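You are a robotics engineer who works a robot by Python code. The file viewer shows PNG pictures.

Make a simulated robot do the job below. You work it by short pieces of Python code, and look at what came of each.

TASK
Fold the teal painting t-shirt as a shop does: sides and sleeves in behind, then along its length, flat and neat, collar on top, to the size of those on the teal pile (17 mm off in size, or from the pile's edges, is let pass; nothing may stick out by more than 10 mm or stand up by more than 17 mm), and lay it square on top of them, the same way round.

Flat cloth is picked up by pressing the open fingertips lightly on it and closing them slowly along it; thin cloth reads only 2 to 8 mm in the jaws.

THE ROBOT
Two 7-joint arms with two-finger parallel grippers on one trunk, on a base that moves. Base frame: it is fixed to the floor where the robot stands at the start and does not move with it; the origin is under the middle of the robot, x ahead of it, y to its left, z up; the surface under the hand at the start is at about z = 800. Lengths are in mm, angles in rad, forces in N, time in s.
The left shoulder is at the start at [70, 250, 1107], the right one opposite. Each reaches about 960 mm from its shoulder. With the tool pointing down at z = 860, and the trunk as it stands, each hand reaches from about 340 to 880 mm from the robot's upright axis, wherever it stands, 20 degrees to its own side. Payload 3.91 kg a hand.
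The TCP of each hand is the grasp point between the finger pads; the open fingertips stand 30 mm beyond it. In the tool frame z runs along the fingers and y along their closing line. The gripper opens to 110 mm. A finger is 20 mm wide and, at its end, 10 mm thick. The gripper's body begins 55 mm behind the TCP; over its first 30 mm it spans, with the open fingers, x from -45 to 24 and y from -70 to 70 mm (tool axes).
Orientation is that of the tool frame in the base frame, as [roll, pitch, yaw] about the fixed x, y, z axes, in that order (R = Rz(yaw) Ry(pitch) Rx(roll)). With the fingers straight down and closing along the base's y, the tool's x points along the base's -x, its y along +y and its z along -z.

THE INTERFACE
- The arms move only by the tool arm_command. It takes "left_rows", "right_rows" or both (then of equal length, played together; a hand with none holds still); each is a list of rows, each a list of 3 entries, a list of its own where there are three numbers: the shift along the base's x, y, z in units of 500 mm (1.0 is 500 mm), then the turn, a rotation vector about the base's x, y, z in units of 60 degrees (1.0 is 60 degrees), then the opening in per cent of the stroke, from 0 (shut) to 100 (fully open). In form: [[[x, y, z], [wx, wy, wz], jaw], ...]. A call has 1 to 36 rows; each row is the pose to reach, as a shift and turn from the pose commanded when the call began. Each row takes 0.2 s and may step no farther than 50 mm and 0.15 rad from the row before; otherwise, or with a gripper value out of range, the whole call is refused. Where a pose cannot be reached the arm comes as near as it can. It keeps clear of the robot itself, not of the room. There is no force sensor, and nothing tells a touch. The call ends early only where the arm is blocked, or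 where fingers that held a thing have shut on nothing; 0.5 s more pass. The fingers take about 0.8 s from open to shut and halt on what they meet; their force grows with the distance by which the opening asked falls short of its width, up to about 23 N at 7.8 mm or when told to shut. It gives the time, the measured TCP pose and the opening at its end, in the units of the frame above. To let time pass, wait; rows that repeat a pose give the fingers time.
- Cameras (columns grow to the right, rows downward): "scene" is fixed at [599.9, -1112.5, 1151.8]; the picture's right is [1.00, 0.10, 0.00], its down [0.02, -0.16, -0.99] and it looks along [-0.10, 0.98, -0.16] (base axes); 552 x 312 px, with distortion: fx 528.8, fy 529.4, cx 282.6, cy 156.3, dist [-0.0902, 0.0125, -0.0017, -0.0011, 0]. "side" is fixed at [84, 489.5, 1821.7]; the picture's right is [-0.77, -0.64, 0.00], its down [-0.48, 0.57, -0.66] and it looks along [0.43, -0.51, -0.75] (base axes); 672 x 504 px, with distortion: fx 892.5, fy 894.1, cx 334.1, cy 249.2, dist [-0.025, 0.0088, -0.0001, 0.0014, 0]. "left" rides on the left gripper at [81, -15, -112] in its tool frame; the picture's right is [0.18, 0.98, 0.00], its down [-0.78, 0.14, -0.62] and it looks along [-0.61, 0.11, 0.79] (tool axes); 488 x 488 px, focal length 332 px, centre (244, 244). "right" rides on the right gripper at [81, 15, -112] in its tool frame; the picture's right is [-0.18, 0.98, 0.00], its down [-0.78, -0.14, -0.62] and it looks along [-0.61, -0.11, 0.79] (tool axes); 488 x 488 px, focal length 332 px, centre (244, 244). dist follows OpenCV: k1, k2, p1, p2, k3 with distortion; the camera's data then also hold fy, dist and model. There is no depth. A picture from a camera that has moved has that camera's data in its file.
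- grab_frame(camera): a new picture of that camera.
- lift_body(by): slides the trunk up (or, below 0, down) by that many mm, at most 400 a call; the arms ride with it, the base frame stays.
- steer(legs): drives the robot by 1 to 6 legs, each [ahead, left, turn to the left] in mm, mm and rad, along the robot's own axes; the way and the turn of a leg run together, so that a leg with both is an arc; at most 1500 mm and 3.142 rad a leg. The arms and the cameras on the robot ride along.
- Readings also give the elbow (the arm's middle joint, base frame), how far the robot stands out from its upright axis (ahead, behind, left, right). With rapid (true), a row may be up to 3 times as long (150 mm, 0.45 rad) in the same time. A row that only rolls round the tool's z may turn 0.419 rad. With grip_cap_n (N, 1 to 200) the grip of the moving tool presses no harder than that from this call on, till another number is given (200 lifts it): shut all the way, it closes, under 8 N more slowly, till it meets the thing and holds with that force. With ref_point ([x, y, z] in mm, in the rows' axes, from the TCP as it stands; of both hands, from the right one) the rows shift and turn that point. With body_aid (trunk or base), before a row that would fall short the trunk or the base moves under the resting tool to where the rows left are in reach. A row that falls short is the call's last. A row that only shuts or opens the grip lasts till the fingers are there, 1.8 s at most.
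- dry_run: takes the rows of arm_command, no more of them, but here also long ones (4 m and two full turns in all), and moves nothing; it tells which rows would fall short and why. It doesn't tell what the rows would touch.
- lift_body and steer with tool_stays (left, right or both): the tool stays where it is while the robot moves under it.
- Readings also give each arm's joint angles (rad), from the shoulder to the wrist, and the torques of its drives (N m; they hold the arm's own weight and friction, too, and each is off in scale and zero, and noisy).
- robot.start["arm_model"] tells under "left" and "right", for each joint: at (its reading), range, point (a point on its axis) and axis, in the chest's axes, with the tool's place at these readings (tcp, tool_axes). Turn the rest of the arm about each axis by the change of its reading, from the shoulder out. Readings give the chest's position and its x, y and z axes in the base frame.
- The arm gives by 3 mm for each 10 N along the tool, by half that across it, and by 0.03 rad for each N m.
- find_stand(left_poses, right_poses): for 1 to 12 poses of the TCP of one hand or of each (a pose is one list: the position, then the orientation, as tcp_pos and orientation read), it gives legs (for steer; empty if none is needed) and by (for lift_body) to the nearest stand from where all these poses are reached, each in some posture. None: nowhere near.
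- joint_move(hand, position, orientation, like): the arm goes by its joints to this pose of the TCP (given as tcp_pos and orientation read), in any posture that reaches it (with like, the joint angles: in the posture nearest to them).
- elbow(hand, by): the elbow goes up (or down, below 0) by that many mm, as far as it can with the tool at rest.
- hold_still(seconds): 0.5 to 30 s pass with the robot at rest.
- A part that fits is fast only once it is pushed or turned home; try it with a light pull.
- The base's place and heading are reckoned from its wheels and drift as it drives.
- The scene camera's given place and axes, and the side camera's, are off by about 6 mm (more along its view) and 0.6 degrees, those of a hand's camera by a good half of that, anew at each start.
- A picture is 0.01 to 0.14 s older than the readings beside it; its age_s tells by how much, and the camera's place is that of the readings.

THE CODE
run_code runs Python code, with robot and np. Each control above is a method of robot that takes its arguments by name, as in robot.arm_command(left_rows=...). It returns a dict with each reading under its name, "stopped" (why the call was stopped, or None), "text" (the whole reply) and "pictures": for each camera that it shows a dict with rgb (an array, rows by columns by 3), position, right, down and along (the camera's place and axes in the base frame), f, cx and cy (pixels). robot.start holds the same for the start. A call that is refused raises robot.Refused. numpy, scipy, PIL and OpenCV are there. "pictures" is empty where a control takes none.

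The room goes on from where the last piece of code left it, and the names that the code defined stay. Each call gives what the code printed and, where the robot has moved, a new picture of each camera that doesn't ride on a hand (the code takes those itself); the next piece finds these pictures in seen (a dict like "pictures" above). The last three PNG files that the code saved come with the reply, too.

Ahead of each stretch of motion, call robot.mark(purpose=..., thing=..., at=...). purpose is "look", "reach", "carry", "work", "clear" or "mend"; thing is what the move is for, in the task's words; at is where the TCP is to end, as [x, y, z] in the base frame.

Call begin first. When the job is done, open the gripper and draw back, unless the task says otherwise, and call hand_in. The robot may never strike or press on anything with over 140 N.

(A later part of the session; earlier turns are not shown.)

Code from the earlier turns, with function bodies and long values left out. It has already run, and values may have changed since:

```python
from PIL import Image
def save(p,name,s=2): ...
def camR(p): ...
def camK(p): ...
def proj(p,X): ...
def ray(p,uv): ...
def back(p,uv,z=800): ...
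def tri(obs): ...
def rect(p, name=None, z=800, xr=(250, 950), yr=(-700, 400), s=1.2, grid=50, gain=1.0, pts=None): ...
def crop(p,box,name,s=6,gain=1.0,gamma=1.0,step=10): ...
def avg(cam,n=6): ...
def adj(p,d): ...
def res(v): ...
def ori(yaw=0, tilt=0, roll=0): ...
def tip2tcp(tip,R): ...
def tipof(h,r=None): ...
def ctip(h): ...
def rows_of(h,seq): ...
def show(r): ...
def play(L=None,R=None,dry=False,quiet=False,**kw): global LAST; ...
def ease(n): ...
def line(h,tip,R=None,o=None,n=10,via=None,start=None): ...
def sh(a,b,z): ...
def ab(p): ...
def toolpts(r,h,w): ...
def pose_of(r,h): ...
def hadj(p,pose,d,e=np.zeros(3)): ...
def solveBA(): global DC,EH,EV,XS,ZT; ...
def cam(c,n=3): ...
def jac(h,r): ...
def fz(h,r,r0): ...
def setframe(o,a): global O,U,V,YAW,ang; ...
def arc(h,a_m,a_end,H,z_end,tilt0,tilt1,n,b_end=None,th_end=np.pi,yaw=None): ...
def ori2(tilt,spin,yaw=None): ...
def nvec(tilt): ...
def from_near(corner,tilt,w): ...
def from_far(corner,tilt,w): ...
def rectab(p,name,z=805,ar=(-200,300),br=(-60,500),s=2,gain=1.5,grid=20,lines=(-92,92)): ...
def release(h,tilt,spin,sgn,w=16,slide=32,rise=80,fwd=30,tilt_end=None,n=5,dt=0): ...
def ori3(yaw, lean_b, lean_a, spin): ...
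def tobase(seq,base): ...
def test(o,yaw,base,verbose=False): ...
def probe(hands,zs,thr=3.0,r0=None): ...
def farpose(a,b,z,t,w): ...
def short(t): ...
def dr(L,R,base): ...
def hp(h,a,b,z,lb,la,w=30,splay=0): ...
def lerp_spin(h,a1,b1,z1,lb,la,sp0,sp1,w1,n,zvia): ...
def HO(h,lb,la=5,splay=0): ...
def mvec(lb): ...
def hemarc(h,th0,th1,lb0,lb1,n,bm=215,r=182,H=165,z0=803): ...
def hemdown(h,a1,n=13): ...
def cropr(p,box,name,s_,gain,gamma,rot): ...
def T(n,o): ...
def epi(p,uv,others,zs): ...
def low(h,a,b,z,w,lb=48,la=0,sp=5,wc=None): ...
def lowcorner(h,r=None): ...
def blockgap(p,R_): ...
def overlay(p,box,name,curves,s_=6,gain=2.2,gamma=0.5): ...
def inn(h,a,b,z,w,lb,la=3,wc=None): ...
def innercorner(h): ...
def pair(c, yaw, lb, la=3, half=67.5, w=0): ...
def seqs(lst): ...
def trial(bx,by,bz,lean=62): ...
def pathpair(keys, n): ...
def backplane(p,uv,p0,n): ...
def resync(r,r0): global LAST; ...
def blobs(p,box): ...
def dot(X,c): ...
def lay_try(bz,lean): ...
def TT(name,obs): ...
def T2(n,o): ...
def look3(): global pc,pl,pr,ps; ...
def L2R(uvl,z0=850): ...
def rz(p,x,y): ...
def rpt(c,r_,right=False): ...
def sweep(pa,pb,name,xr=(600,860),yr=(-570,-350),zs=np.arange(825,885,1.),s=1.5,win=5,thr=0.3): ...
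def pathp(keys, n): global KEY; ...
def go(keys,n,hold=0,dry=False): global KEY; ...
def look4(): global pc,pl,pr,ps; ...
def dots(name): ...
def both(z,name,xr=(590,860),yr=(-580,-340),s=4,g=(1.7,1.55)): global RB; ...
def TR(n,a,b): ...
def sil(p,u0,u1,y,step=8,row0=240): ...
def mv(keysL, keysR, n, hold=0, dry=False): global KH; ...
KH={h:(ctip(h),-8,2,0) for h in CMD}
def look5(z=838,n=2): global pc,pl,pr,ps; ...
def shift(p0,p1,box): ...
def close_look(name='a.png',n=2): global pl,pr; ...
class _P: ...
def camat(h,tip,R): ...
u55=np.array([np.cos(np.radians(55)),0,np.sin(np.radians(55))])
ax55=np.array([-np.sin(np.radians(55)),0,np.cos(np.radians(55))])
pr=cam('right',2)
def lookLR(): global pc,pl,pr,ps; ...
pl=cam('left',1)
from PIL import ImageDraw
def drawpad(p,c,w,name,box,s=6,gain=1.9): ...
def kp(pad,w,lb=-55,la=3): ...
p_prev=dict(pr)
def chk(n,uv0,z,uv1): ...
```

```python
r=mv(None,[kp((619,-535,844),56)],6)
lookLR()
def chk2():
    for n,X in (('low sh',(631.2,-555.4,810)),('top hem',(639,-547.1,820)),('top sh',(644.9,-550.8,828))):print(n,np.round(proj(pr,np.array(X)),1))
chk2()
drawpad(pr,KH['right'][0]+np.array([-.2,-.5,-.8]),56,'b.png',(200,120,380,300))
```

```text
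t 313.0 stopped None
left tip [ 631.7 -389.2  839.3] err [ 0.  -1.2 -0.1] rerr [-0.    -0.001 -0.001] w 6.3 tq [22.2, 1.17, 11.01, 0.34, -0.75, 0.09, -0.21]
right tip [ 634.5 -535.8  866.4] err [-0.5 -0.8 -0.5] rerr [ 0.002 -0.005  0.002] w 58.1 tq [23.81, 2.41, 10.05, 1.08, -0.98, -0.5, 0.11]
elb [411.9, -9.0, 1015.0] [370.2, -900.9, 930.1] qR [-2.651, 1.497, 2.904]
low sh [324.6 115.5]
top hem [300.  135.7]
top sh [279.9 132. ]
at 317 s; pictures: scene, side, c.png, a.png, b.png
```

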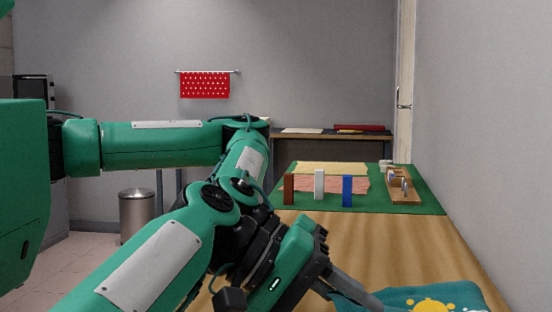

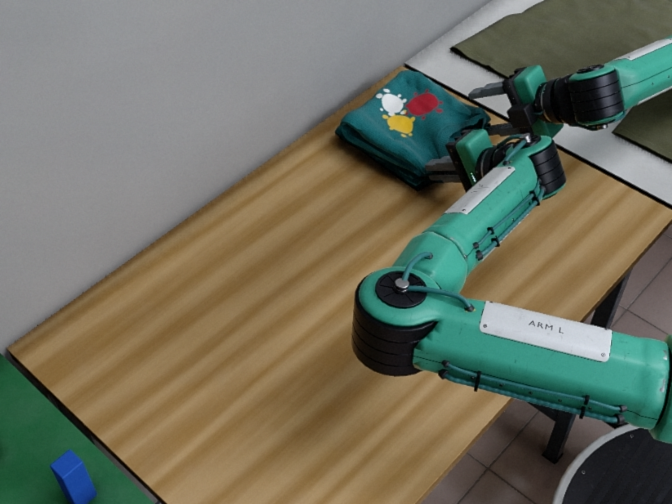

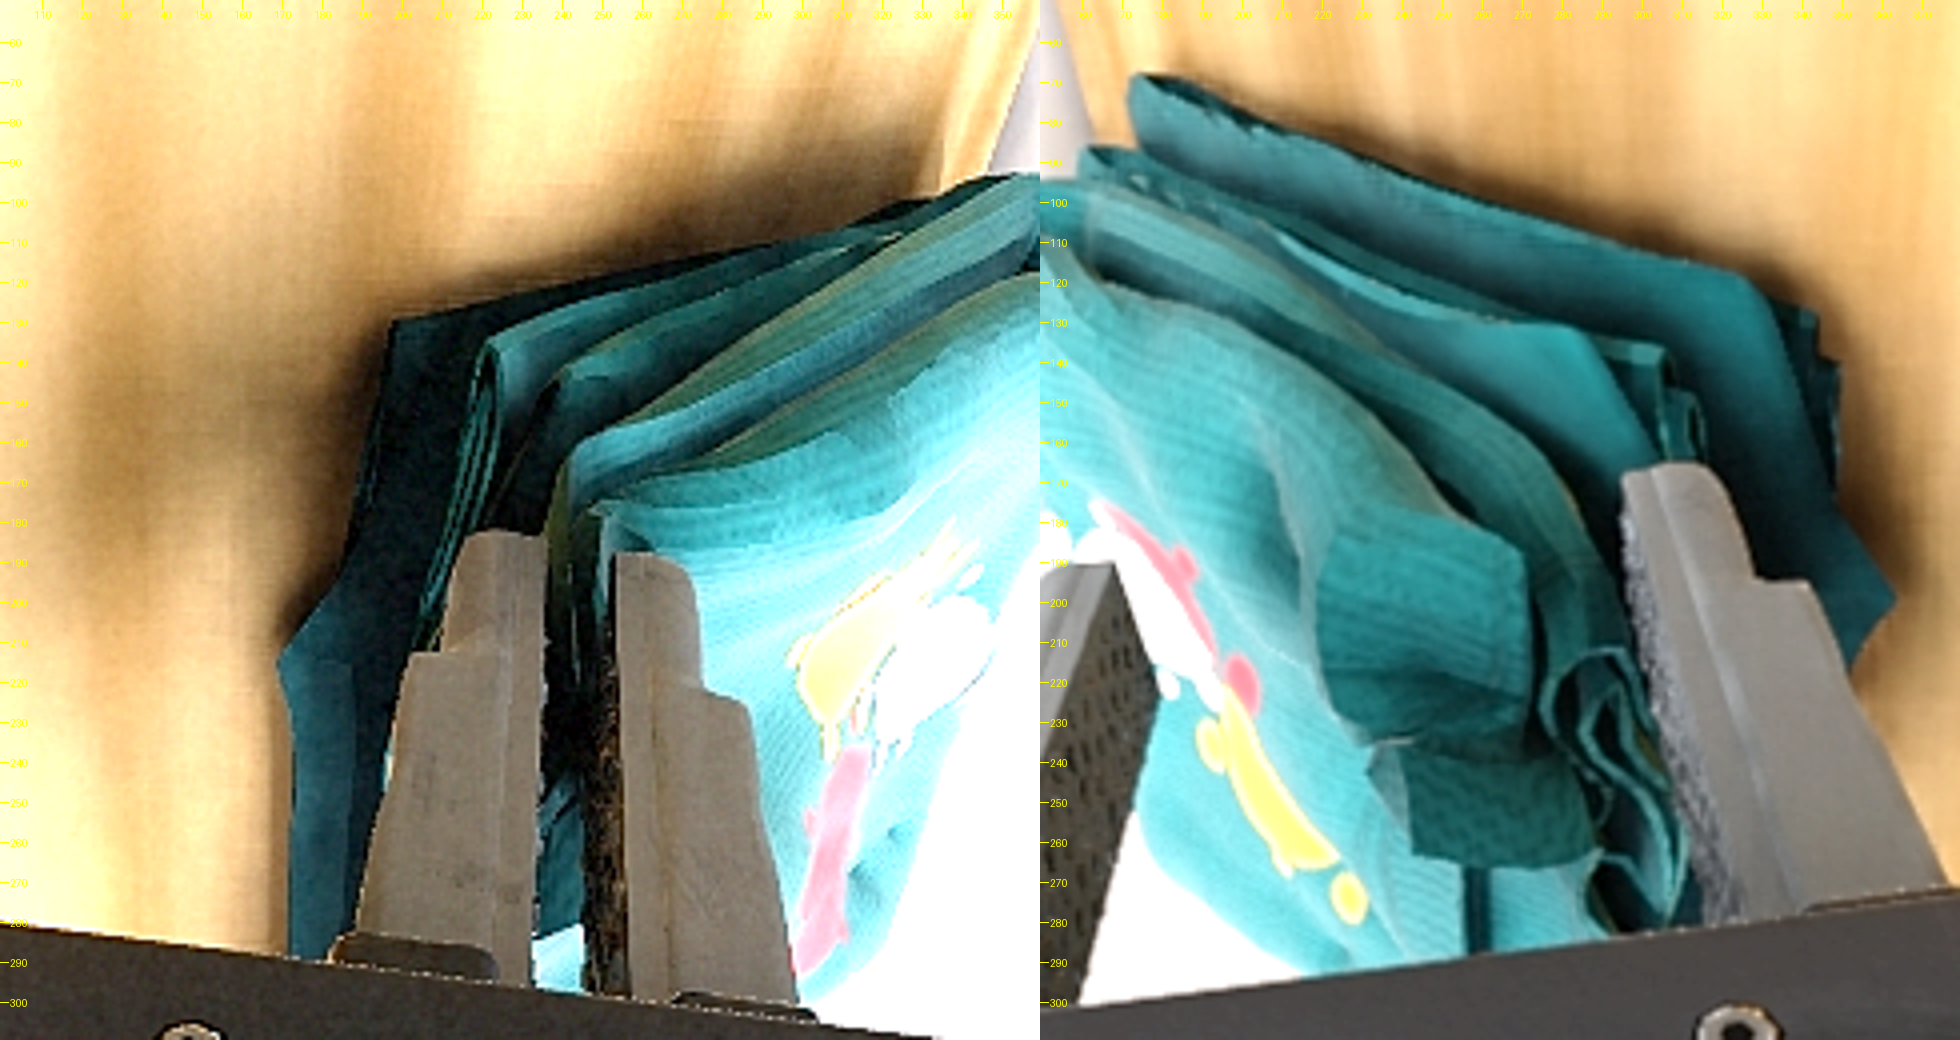

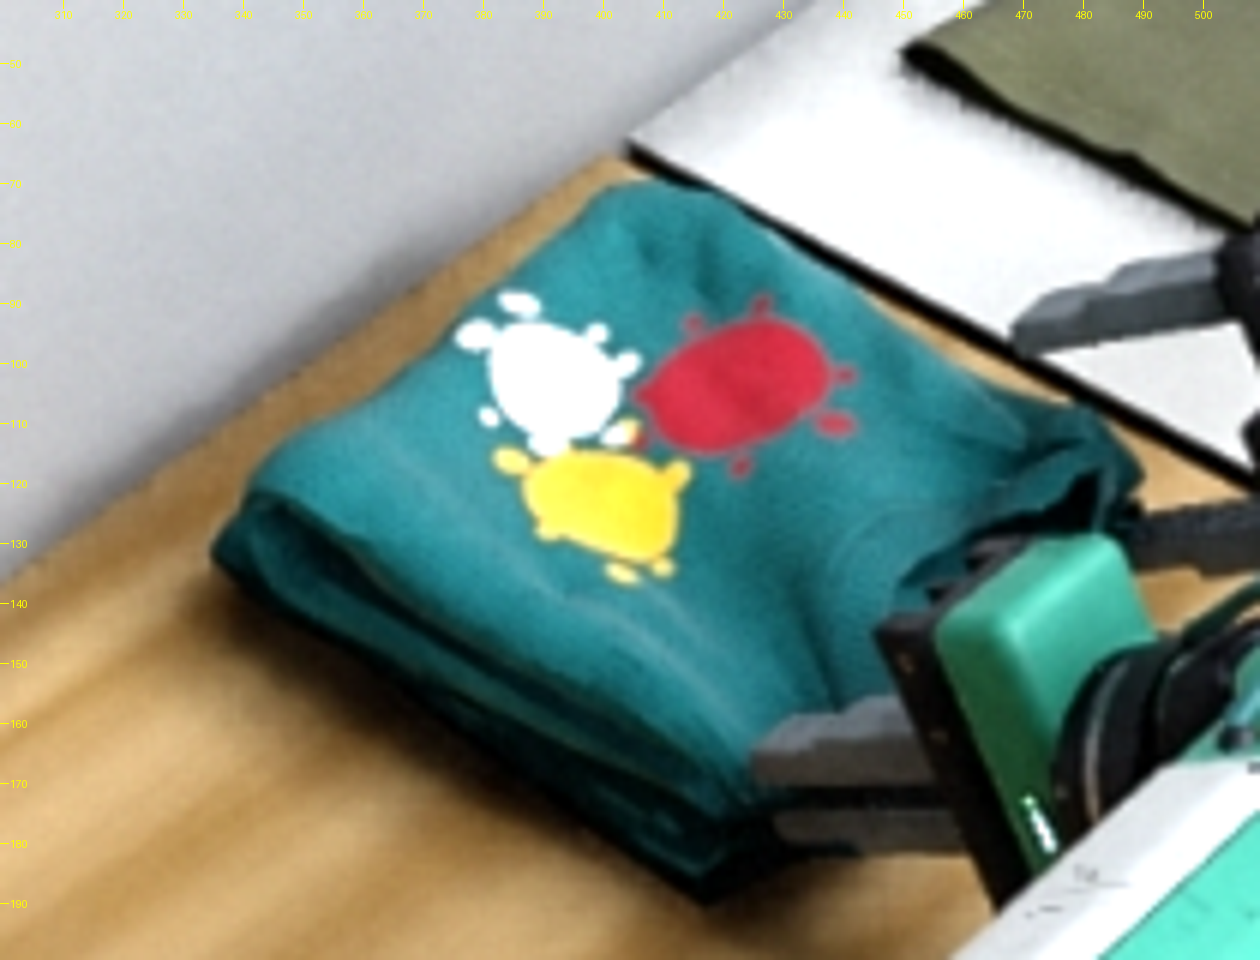

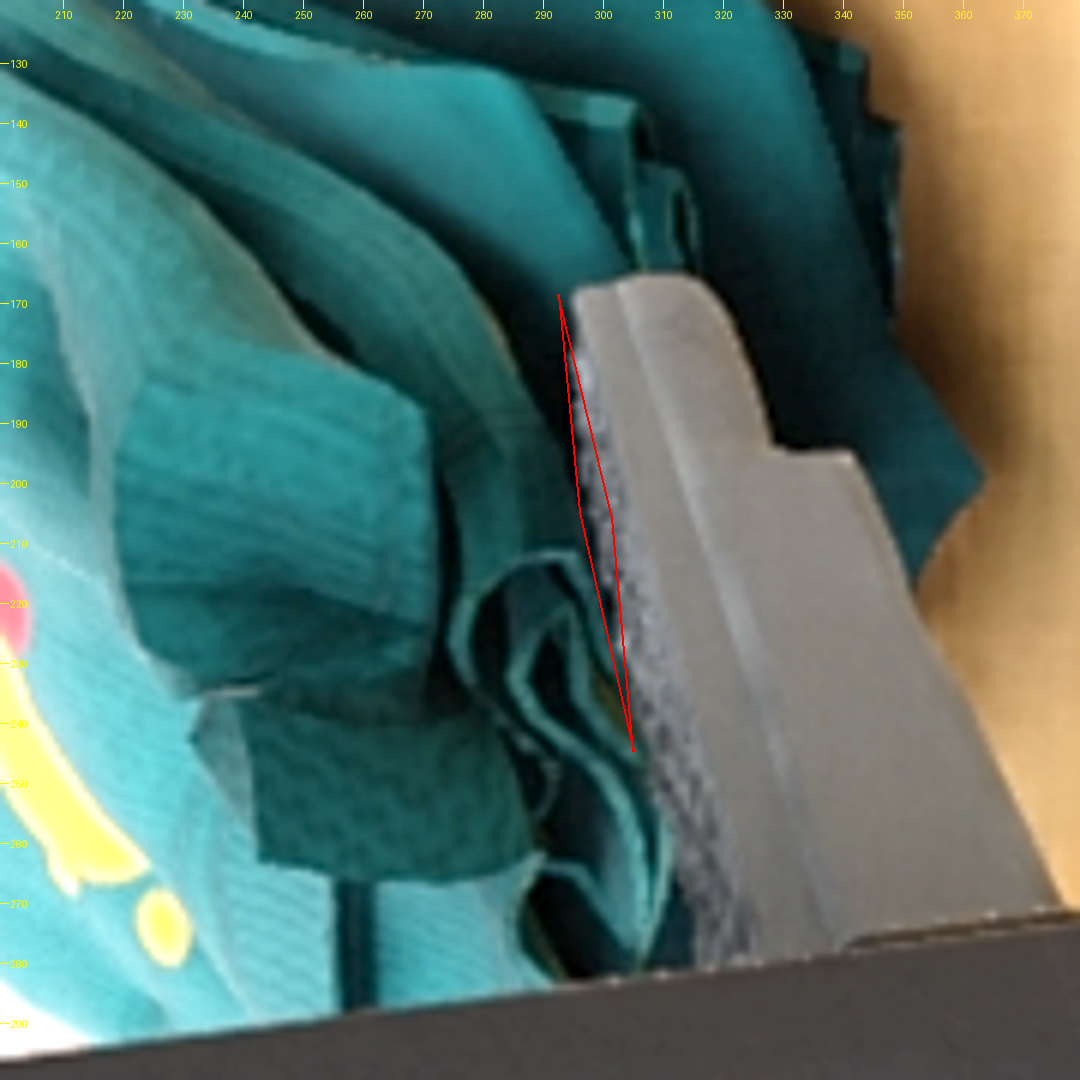

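```python
for uv in ((291,211),(275,225),(304,243),(311,260),(306,279),(270,188),(272,225),(288,255)):
    print(uv,[backplane(pr,uv,[x,0,0],np.array([1.,0,0])).round(0).tolist() for x in (602,608,614,620)])
pad=np.array([634.5,-535.8,866.4])-29*u55;print(pad)
ps=cam('side',3);crop(ps,(440,85,520,150),'a.png',14,2.0,0.8)
pc=cam('scene',3);crop(pc,(290,260,420,312),'b.png',10,2.0,0.8)
```

```text
(291, 211) [[602.0, -539.0, 860.0], [608.0, -534.0, 855.0], [614.0, -528.0, 850.0], [620.0, -523.0, 846.0]]
(275, 225) [[602.0, -537.0, 869.0], [608.0, -531.0, 865.0], [614.0, -526.0, 861.0], [620.0, -520.0, 857.0]]
(304, 243) [[602.0, -518.0, 854.0], [608.0, -511.0, 849.0], [614.0, -504.0, 844.0], [620.0, -497.0, 839.0]]
(311, 260) [[602.0, -505.0, 851.0], [608.0, -497.0, 846.0], [614.0, -489.0, 841.0], [620.0, -481.0, 835.0]]
(306, 279) [[602.0, -494.0, 855.0], [608.0, -486.0, 850.0], [614.0, -477.0, 845.0], [620.0, -469.0, 840.0]]
(270, 188) [[602.0, -554.0, 868.0], [608.0, -550.0, 864.0], [614.0, -546.0, 860.0], [620.0, -541.0, 856.0]]
(272, 225) [[602.0, -538.0, 870.0], [608.0, -532.0, 866.0], [614.0, -527.0, 862.0], [620.0, -521.0, 858.0]]
(288, 255) [[602.0, -517.0, 864.0], [608.0, -510.0, 860.0], [614.0, -503.0, 856.0], [620.0, -496.0, 851.0]]
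[ 617.86628335 -535.8         842.64459072]
at 324 s; pictures: a.png, b.png
```

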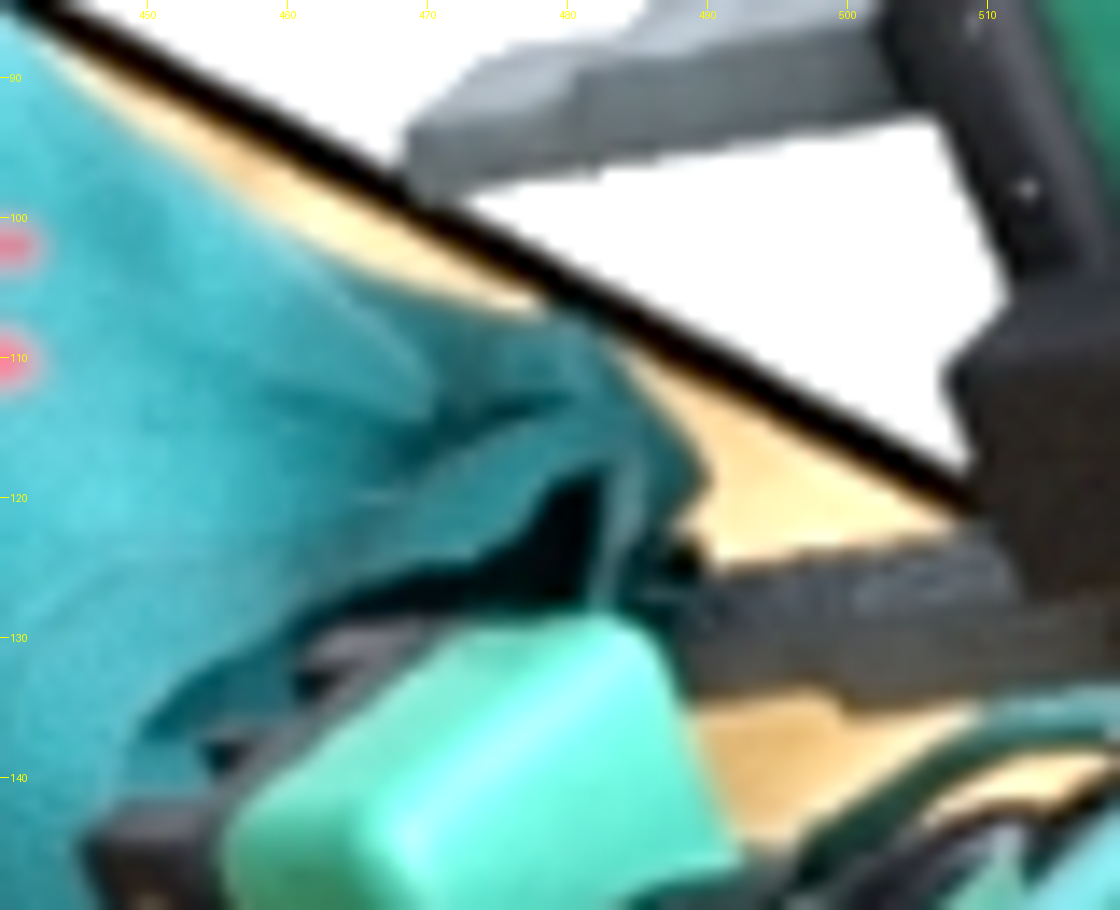

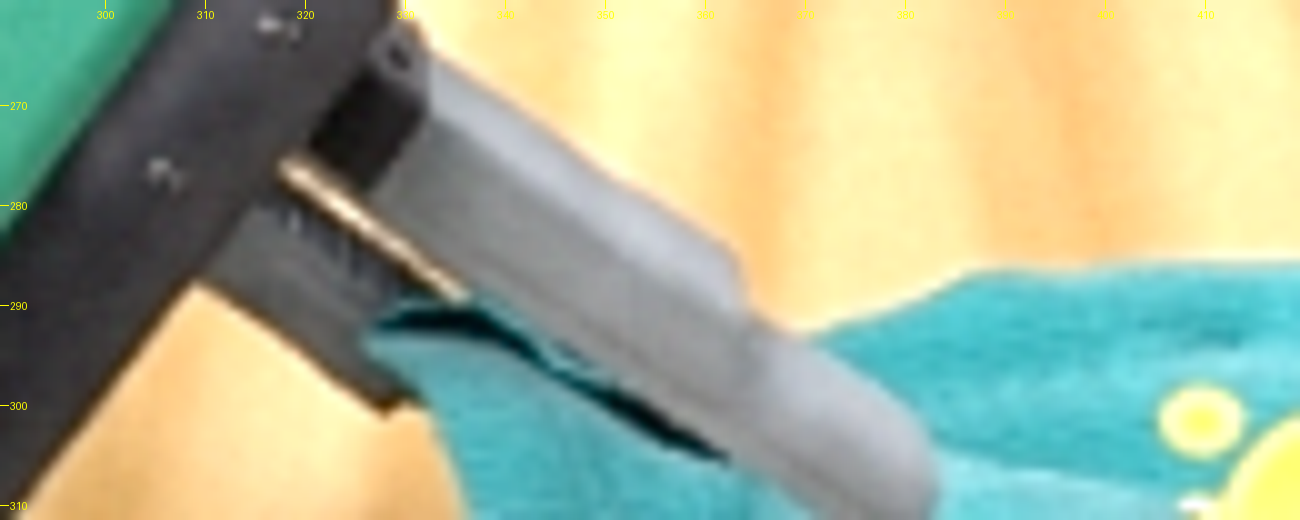

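```python
robot.mark(purpose="mend",thing="teal painting t-shirt, hem wrinkle",at=[607,-368,863])
r=mv([((631.7,-368,846),-55,3,0)],None,8)
lookLR()
drawpad(pr,[634.5,-535.8,866.4],58,'b.png',(200,120,380,300))
```

```text
t 326.9 stopped None
left tip [ 631.9 -369.2  845.4] err [ 0.2 -1.2 -0.6] rerr [-0.001 -0.001 -0.001] w 6.3 tq [22.12, 1.25, 10.33, 0.17, -0.75, -0.03, -0.27]
right tip [ 634.6 -535.9  866.3] err [-0.4 -0.9 -0.6] rerr [ 0.002 -0.005  0.002] w 58.1 tq [23.31, 2.71, 10.04, 1.49, -1.03, -0.46, 0.12]
elb [401.8, 11.2, 1017.9] [370.2, -900.9, 930.1] qR [-2.651, 1.497, 2.904]
at 331 s; pictures: scene, side, c.png, a.png, b.png
```

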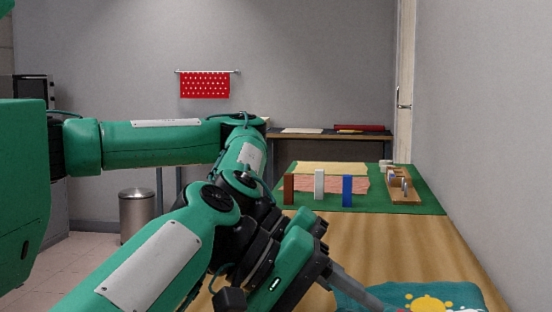

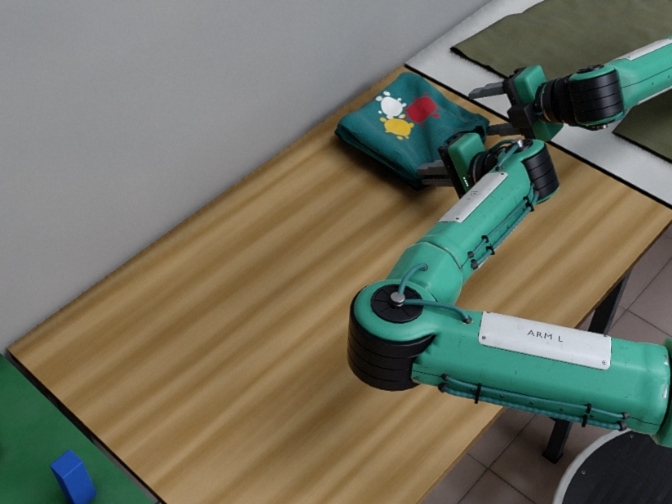

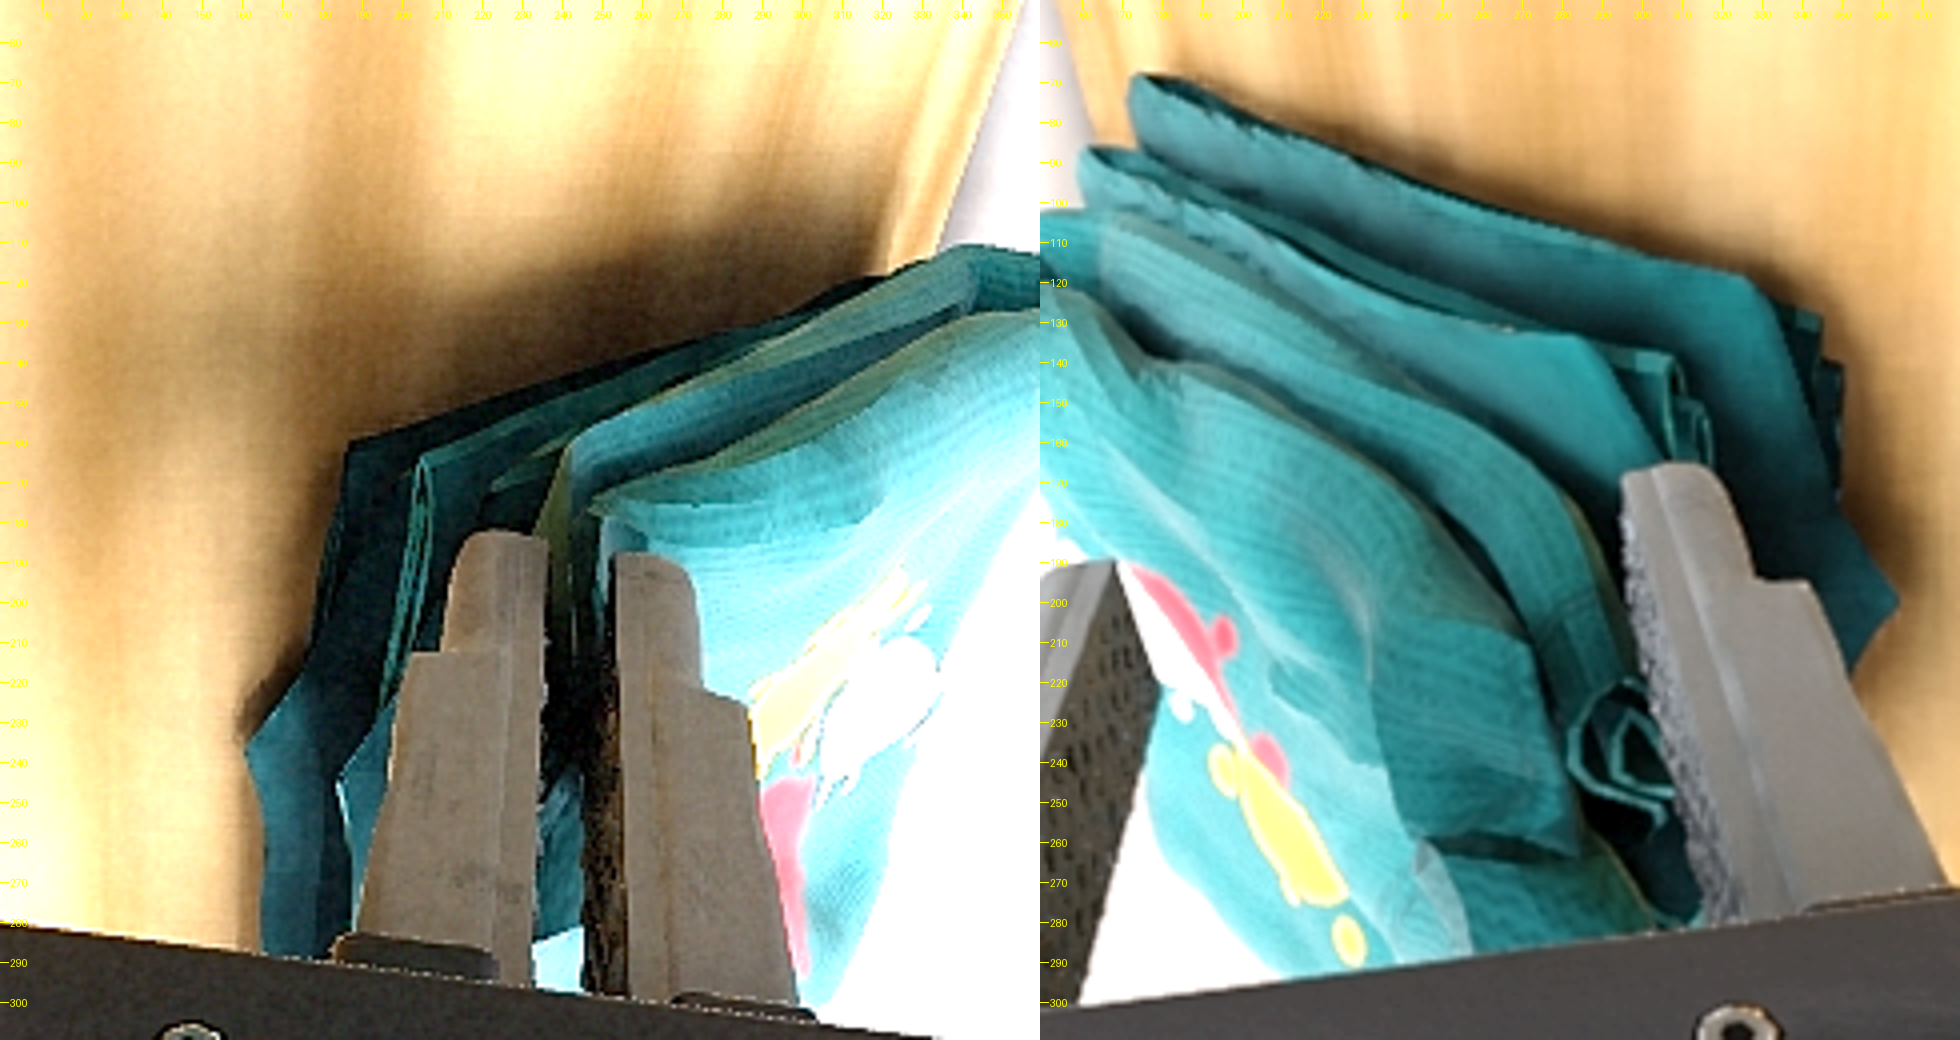

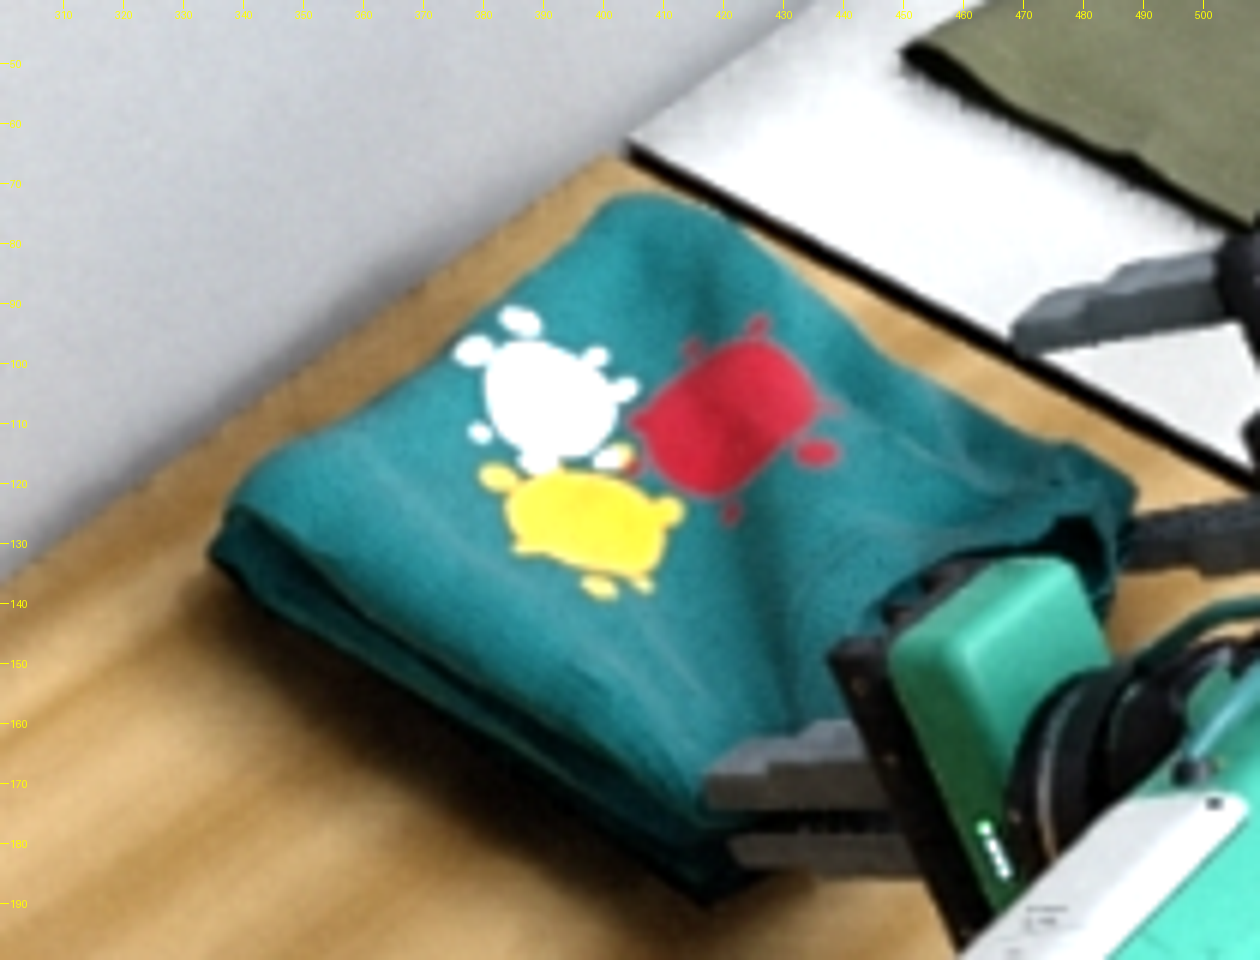

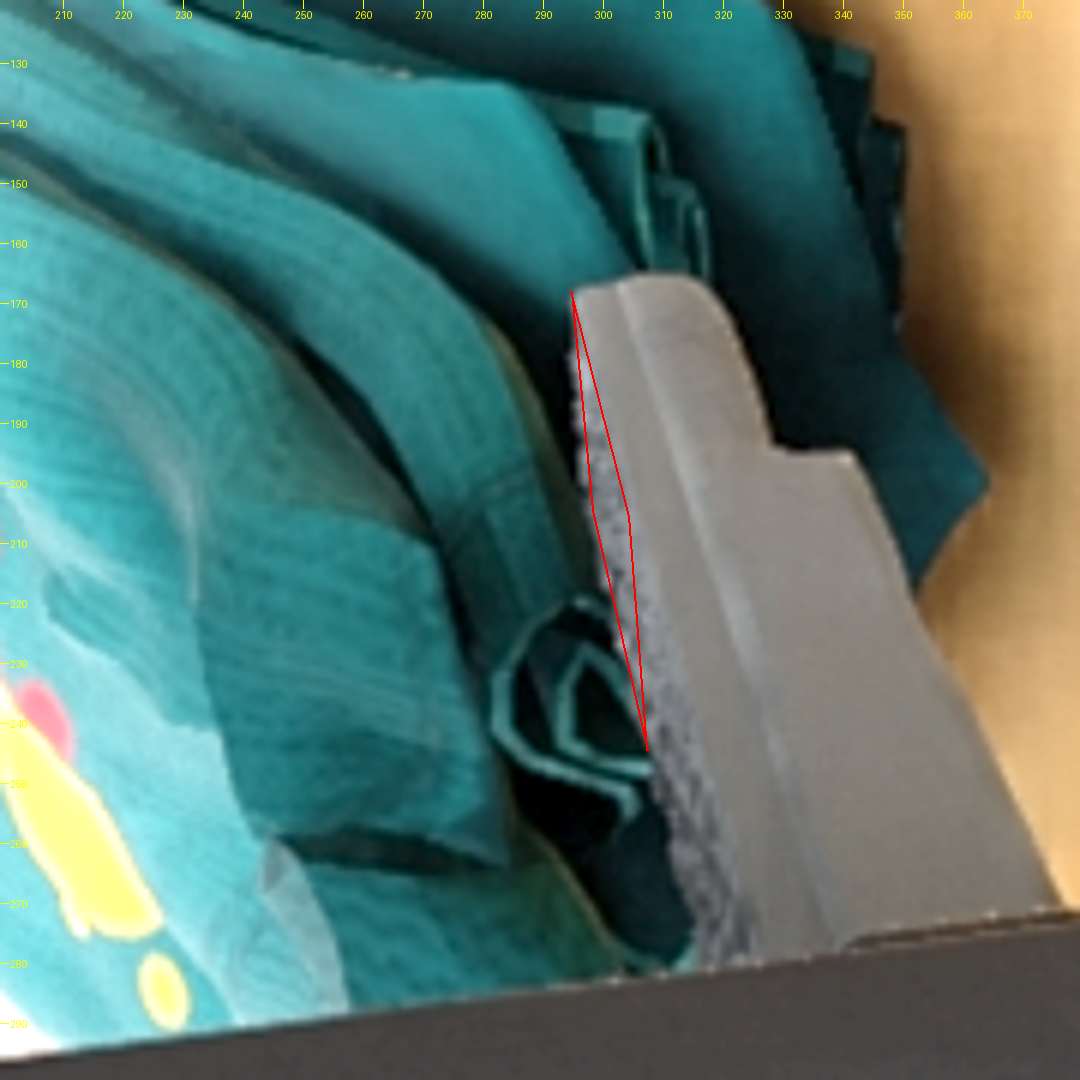

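```python
robot.mark(purpose="mend",thing="teal painting t-shirt, right corner",at=[605,-538,866])
r=mv(None,[kp((616,-540,830),62),kp((609,-538,819),70)],8)
lookLR()
drawpad(pr,KH['right'][0]+np.array([-.3,-.8,-.6]),70,'b.png',(200,120,380,300))
```

```text
t 334.3 stopped None
left tip [ 632.  -368.9  845.3] err [ 0.3 -0.9 -0.7] rerr [-0.    -0.001 -0.001] w 6.3 tq [22.02, 1.18, 10.74, 0.42, -0.75, 0.02, -0.26]
right tip [ 628.7 -538.4  846.4] err [-0.4 -0.4 -1.2] rerr [ 0.001 -0.001 -0.003] w 70.7 tq [23.39, 2.7, 9.84, 1.82, -0.97, -0.45, 0.14]
elb [401.8, 11.2, 1017.9] [365.2, -904.9, 921.9] qR [-2.691, 1.487, 2.932]
at 338 s; pictures: scene, side, c.png, a.png, b.png
```

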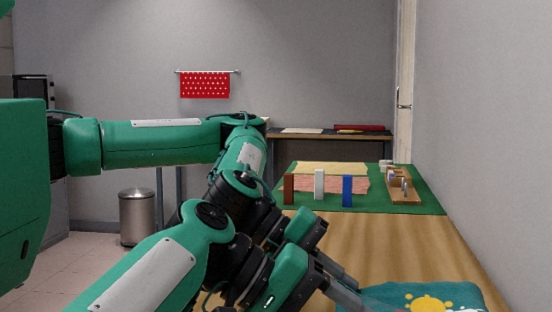

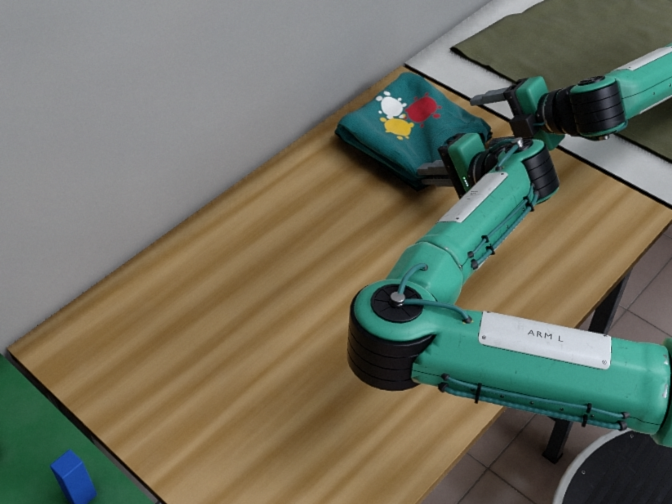

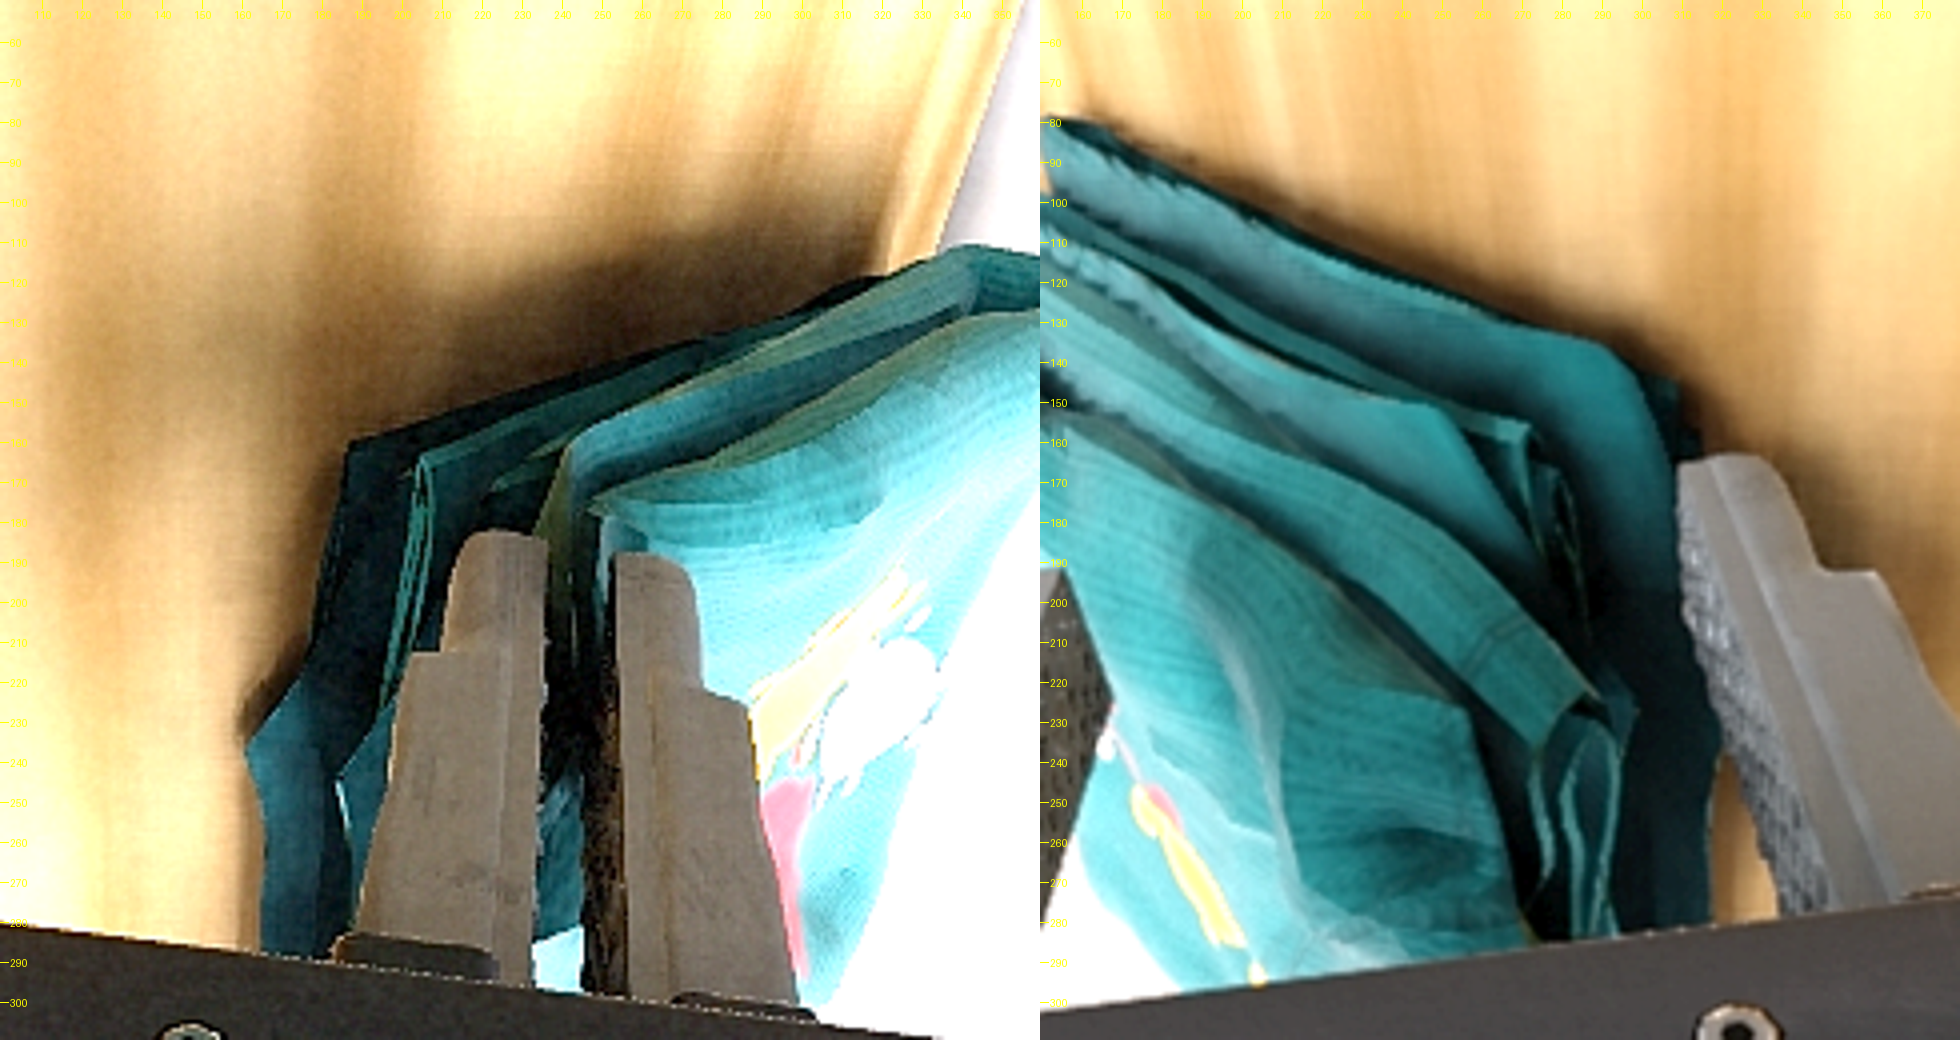

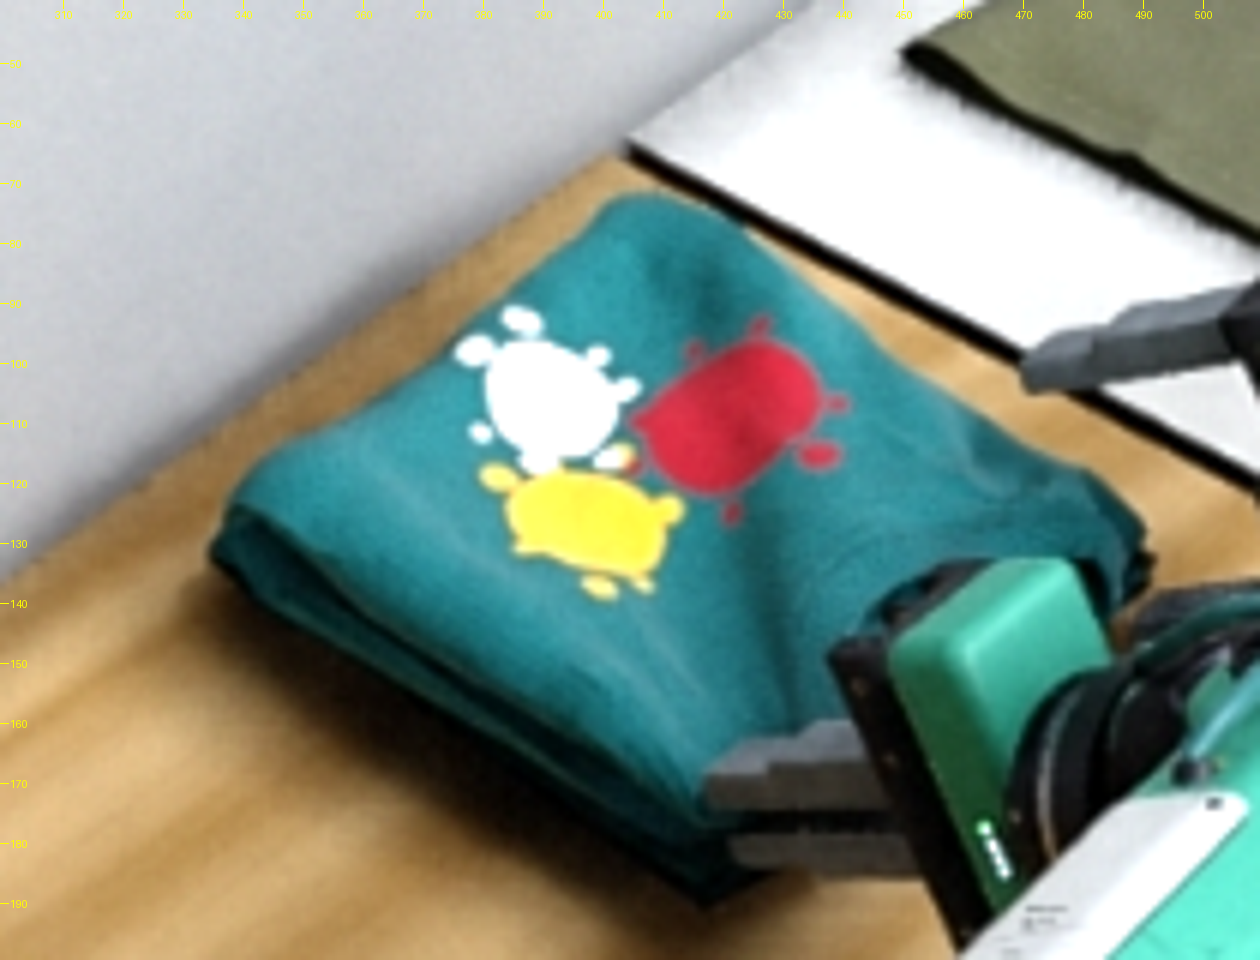

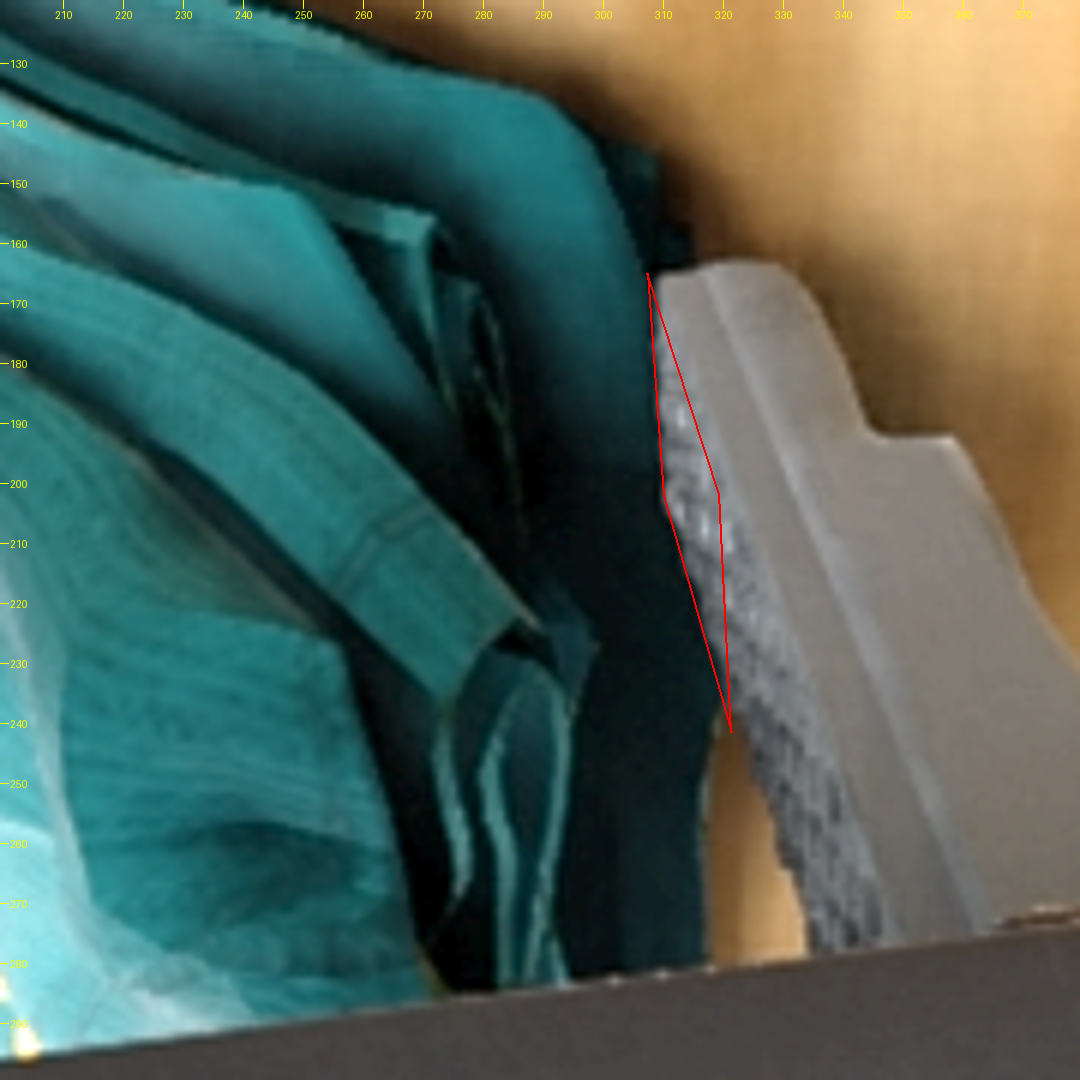

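```python
for n,uv in (('hemloop',(286,224)),('hemtop',(274,236)),('sh',(256,227)),('piletip',(299,227)),('hem25',(268,205))):
    print(n,[back(pr,uv,z).round(0).tolist() for z in ((826,830,834,838) if 'hem' in n else (818,822,826) if 'pile' in n else (842,846,850))])
ps=cam('side',3);crop(ps,(440,85,520,160),'a.png',14,2.0,0.8)
Image.fromarray(pl['rgb']).point(lambda v:min(255,int(255*(v*1.7/255)**0.8))).resize((1464,1464),Image.BICUBIC).save('b.png')
for X in ((603,-523,833),(610,-518,830),(614,-511,820),(615,-535,846)):print(X,np.round(proj(ps,np.array(X)+[3,-19,0]),1))
```

```text
hemloop [[620.0, -514.0, 826.0], [615.0, -519.0, 830.0], [609.0, -524.0, 834.0], [604.0, -529.0, 838.0]]
hemtop [[634.0, -498.0, 826.0], [627.0, -504.0, 830.0], [621.0, -510.0, 834.0], [615.0, -516.0, 838.0]]
sh [[624.0, -519.0, 842.0], [617.0, -525.0, 846.0], [610.0, -532.0, 850.0]]
piletip [[620.0, -507.0, 818.0], [615.0, -512.0, 822.0], [610.0, -517.0, 826.0]]
hem25 [[634.0, -520.0, 826.0], [628.0, -525.0, 830.0], [622.0, -530.0, 834.0], [616.0, -535.0, 838.0]]
(603, -523, 833) [492.9 134.1]
(610, -518, 830) [487.5 135.1]
(614, -511, 820) [482.5 140.8]
(615, -535, 846) [491.9 121.4]
at 341 s; pictures: a.png, b.png
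```

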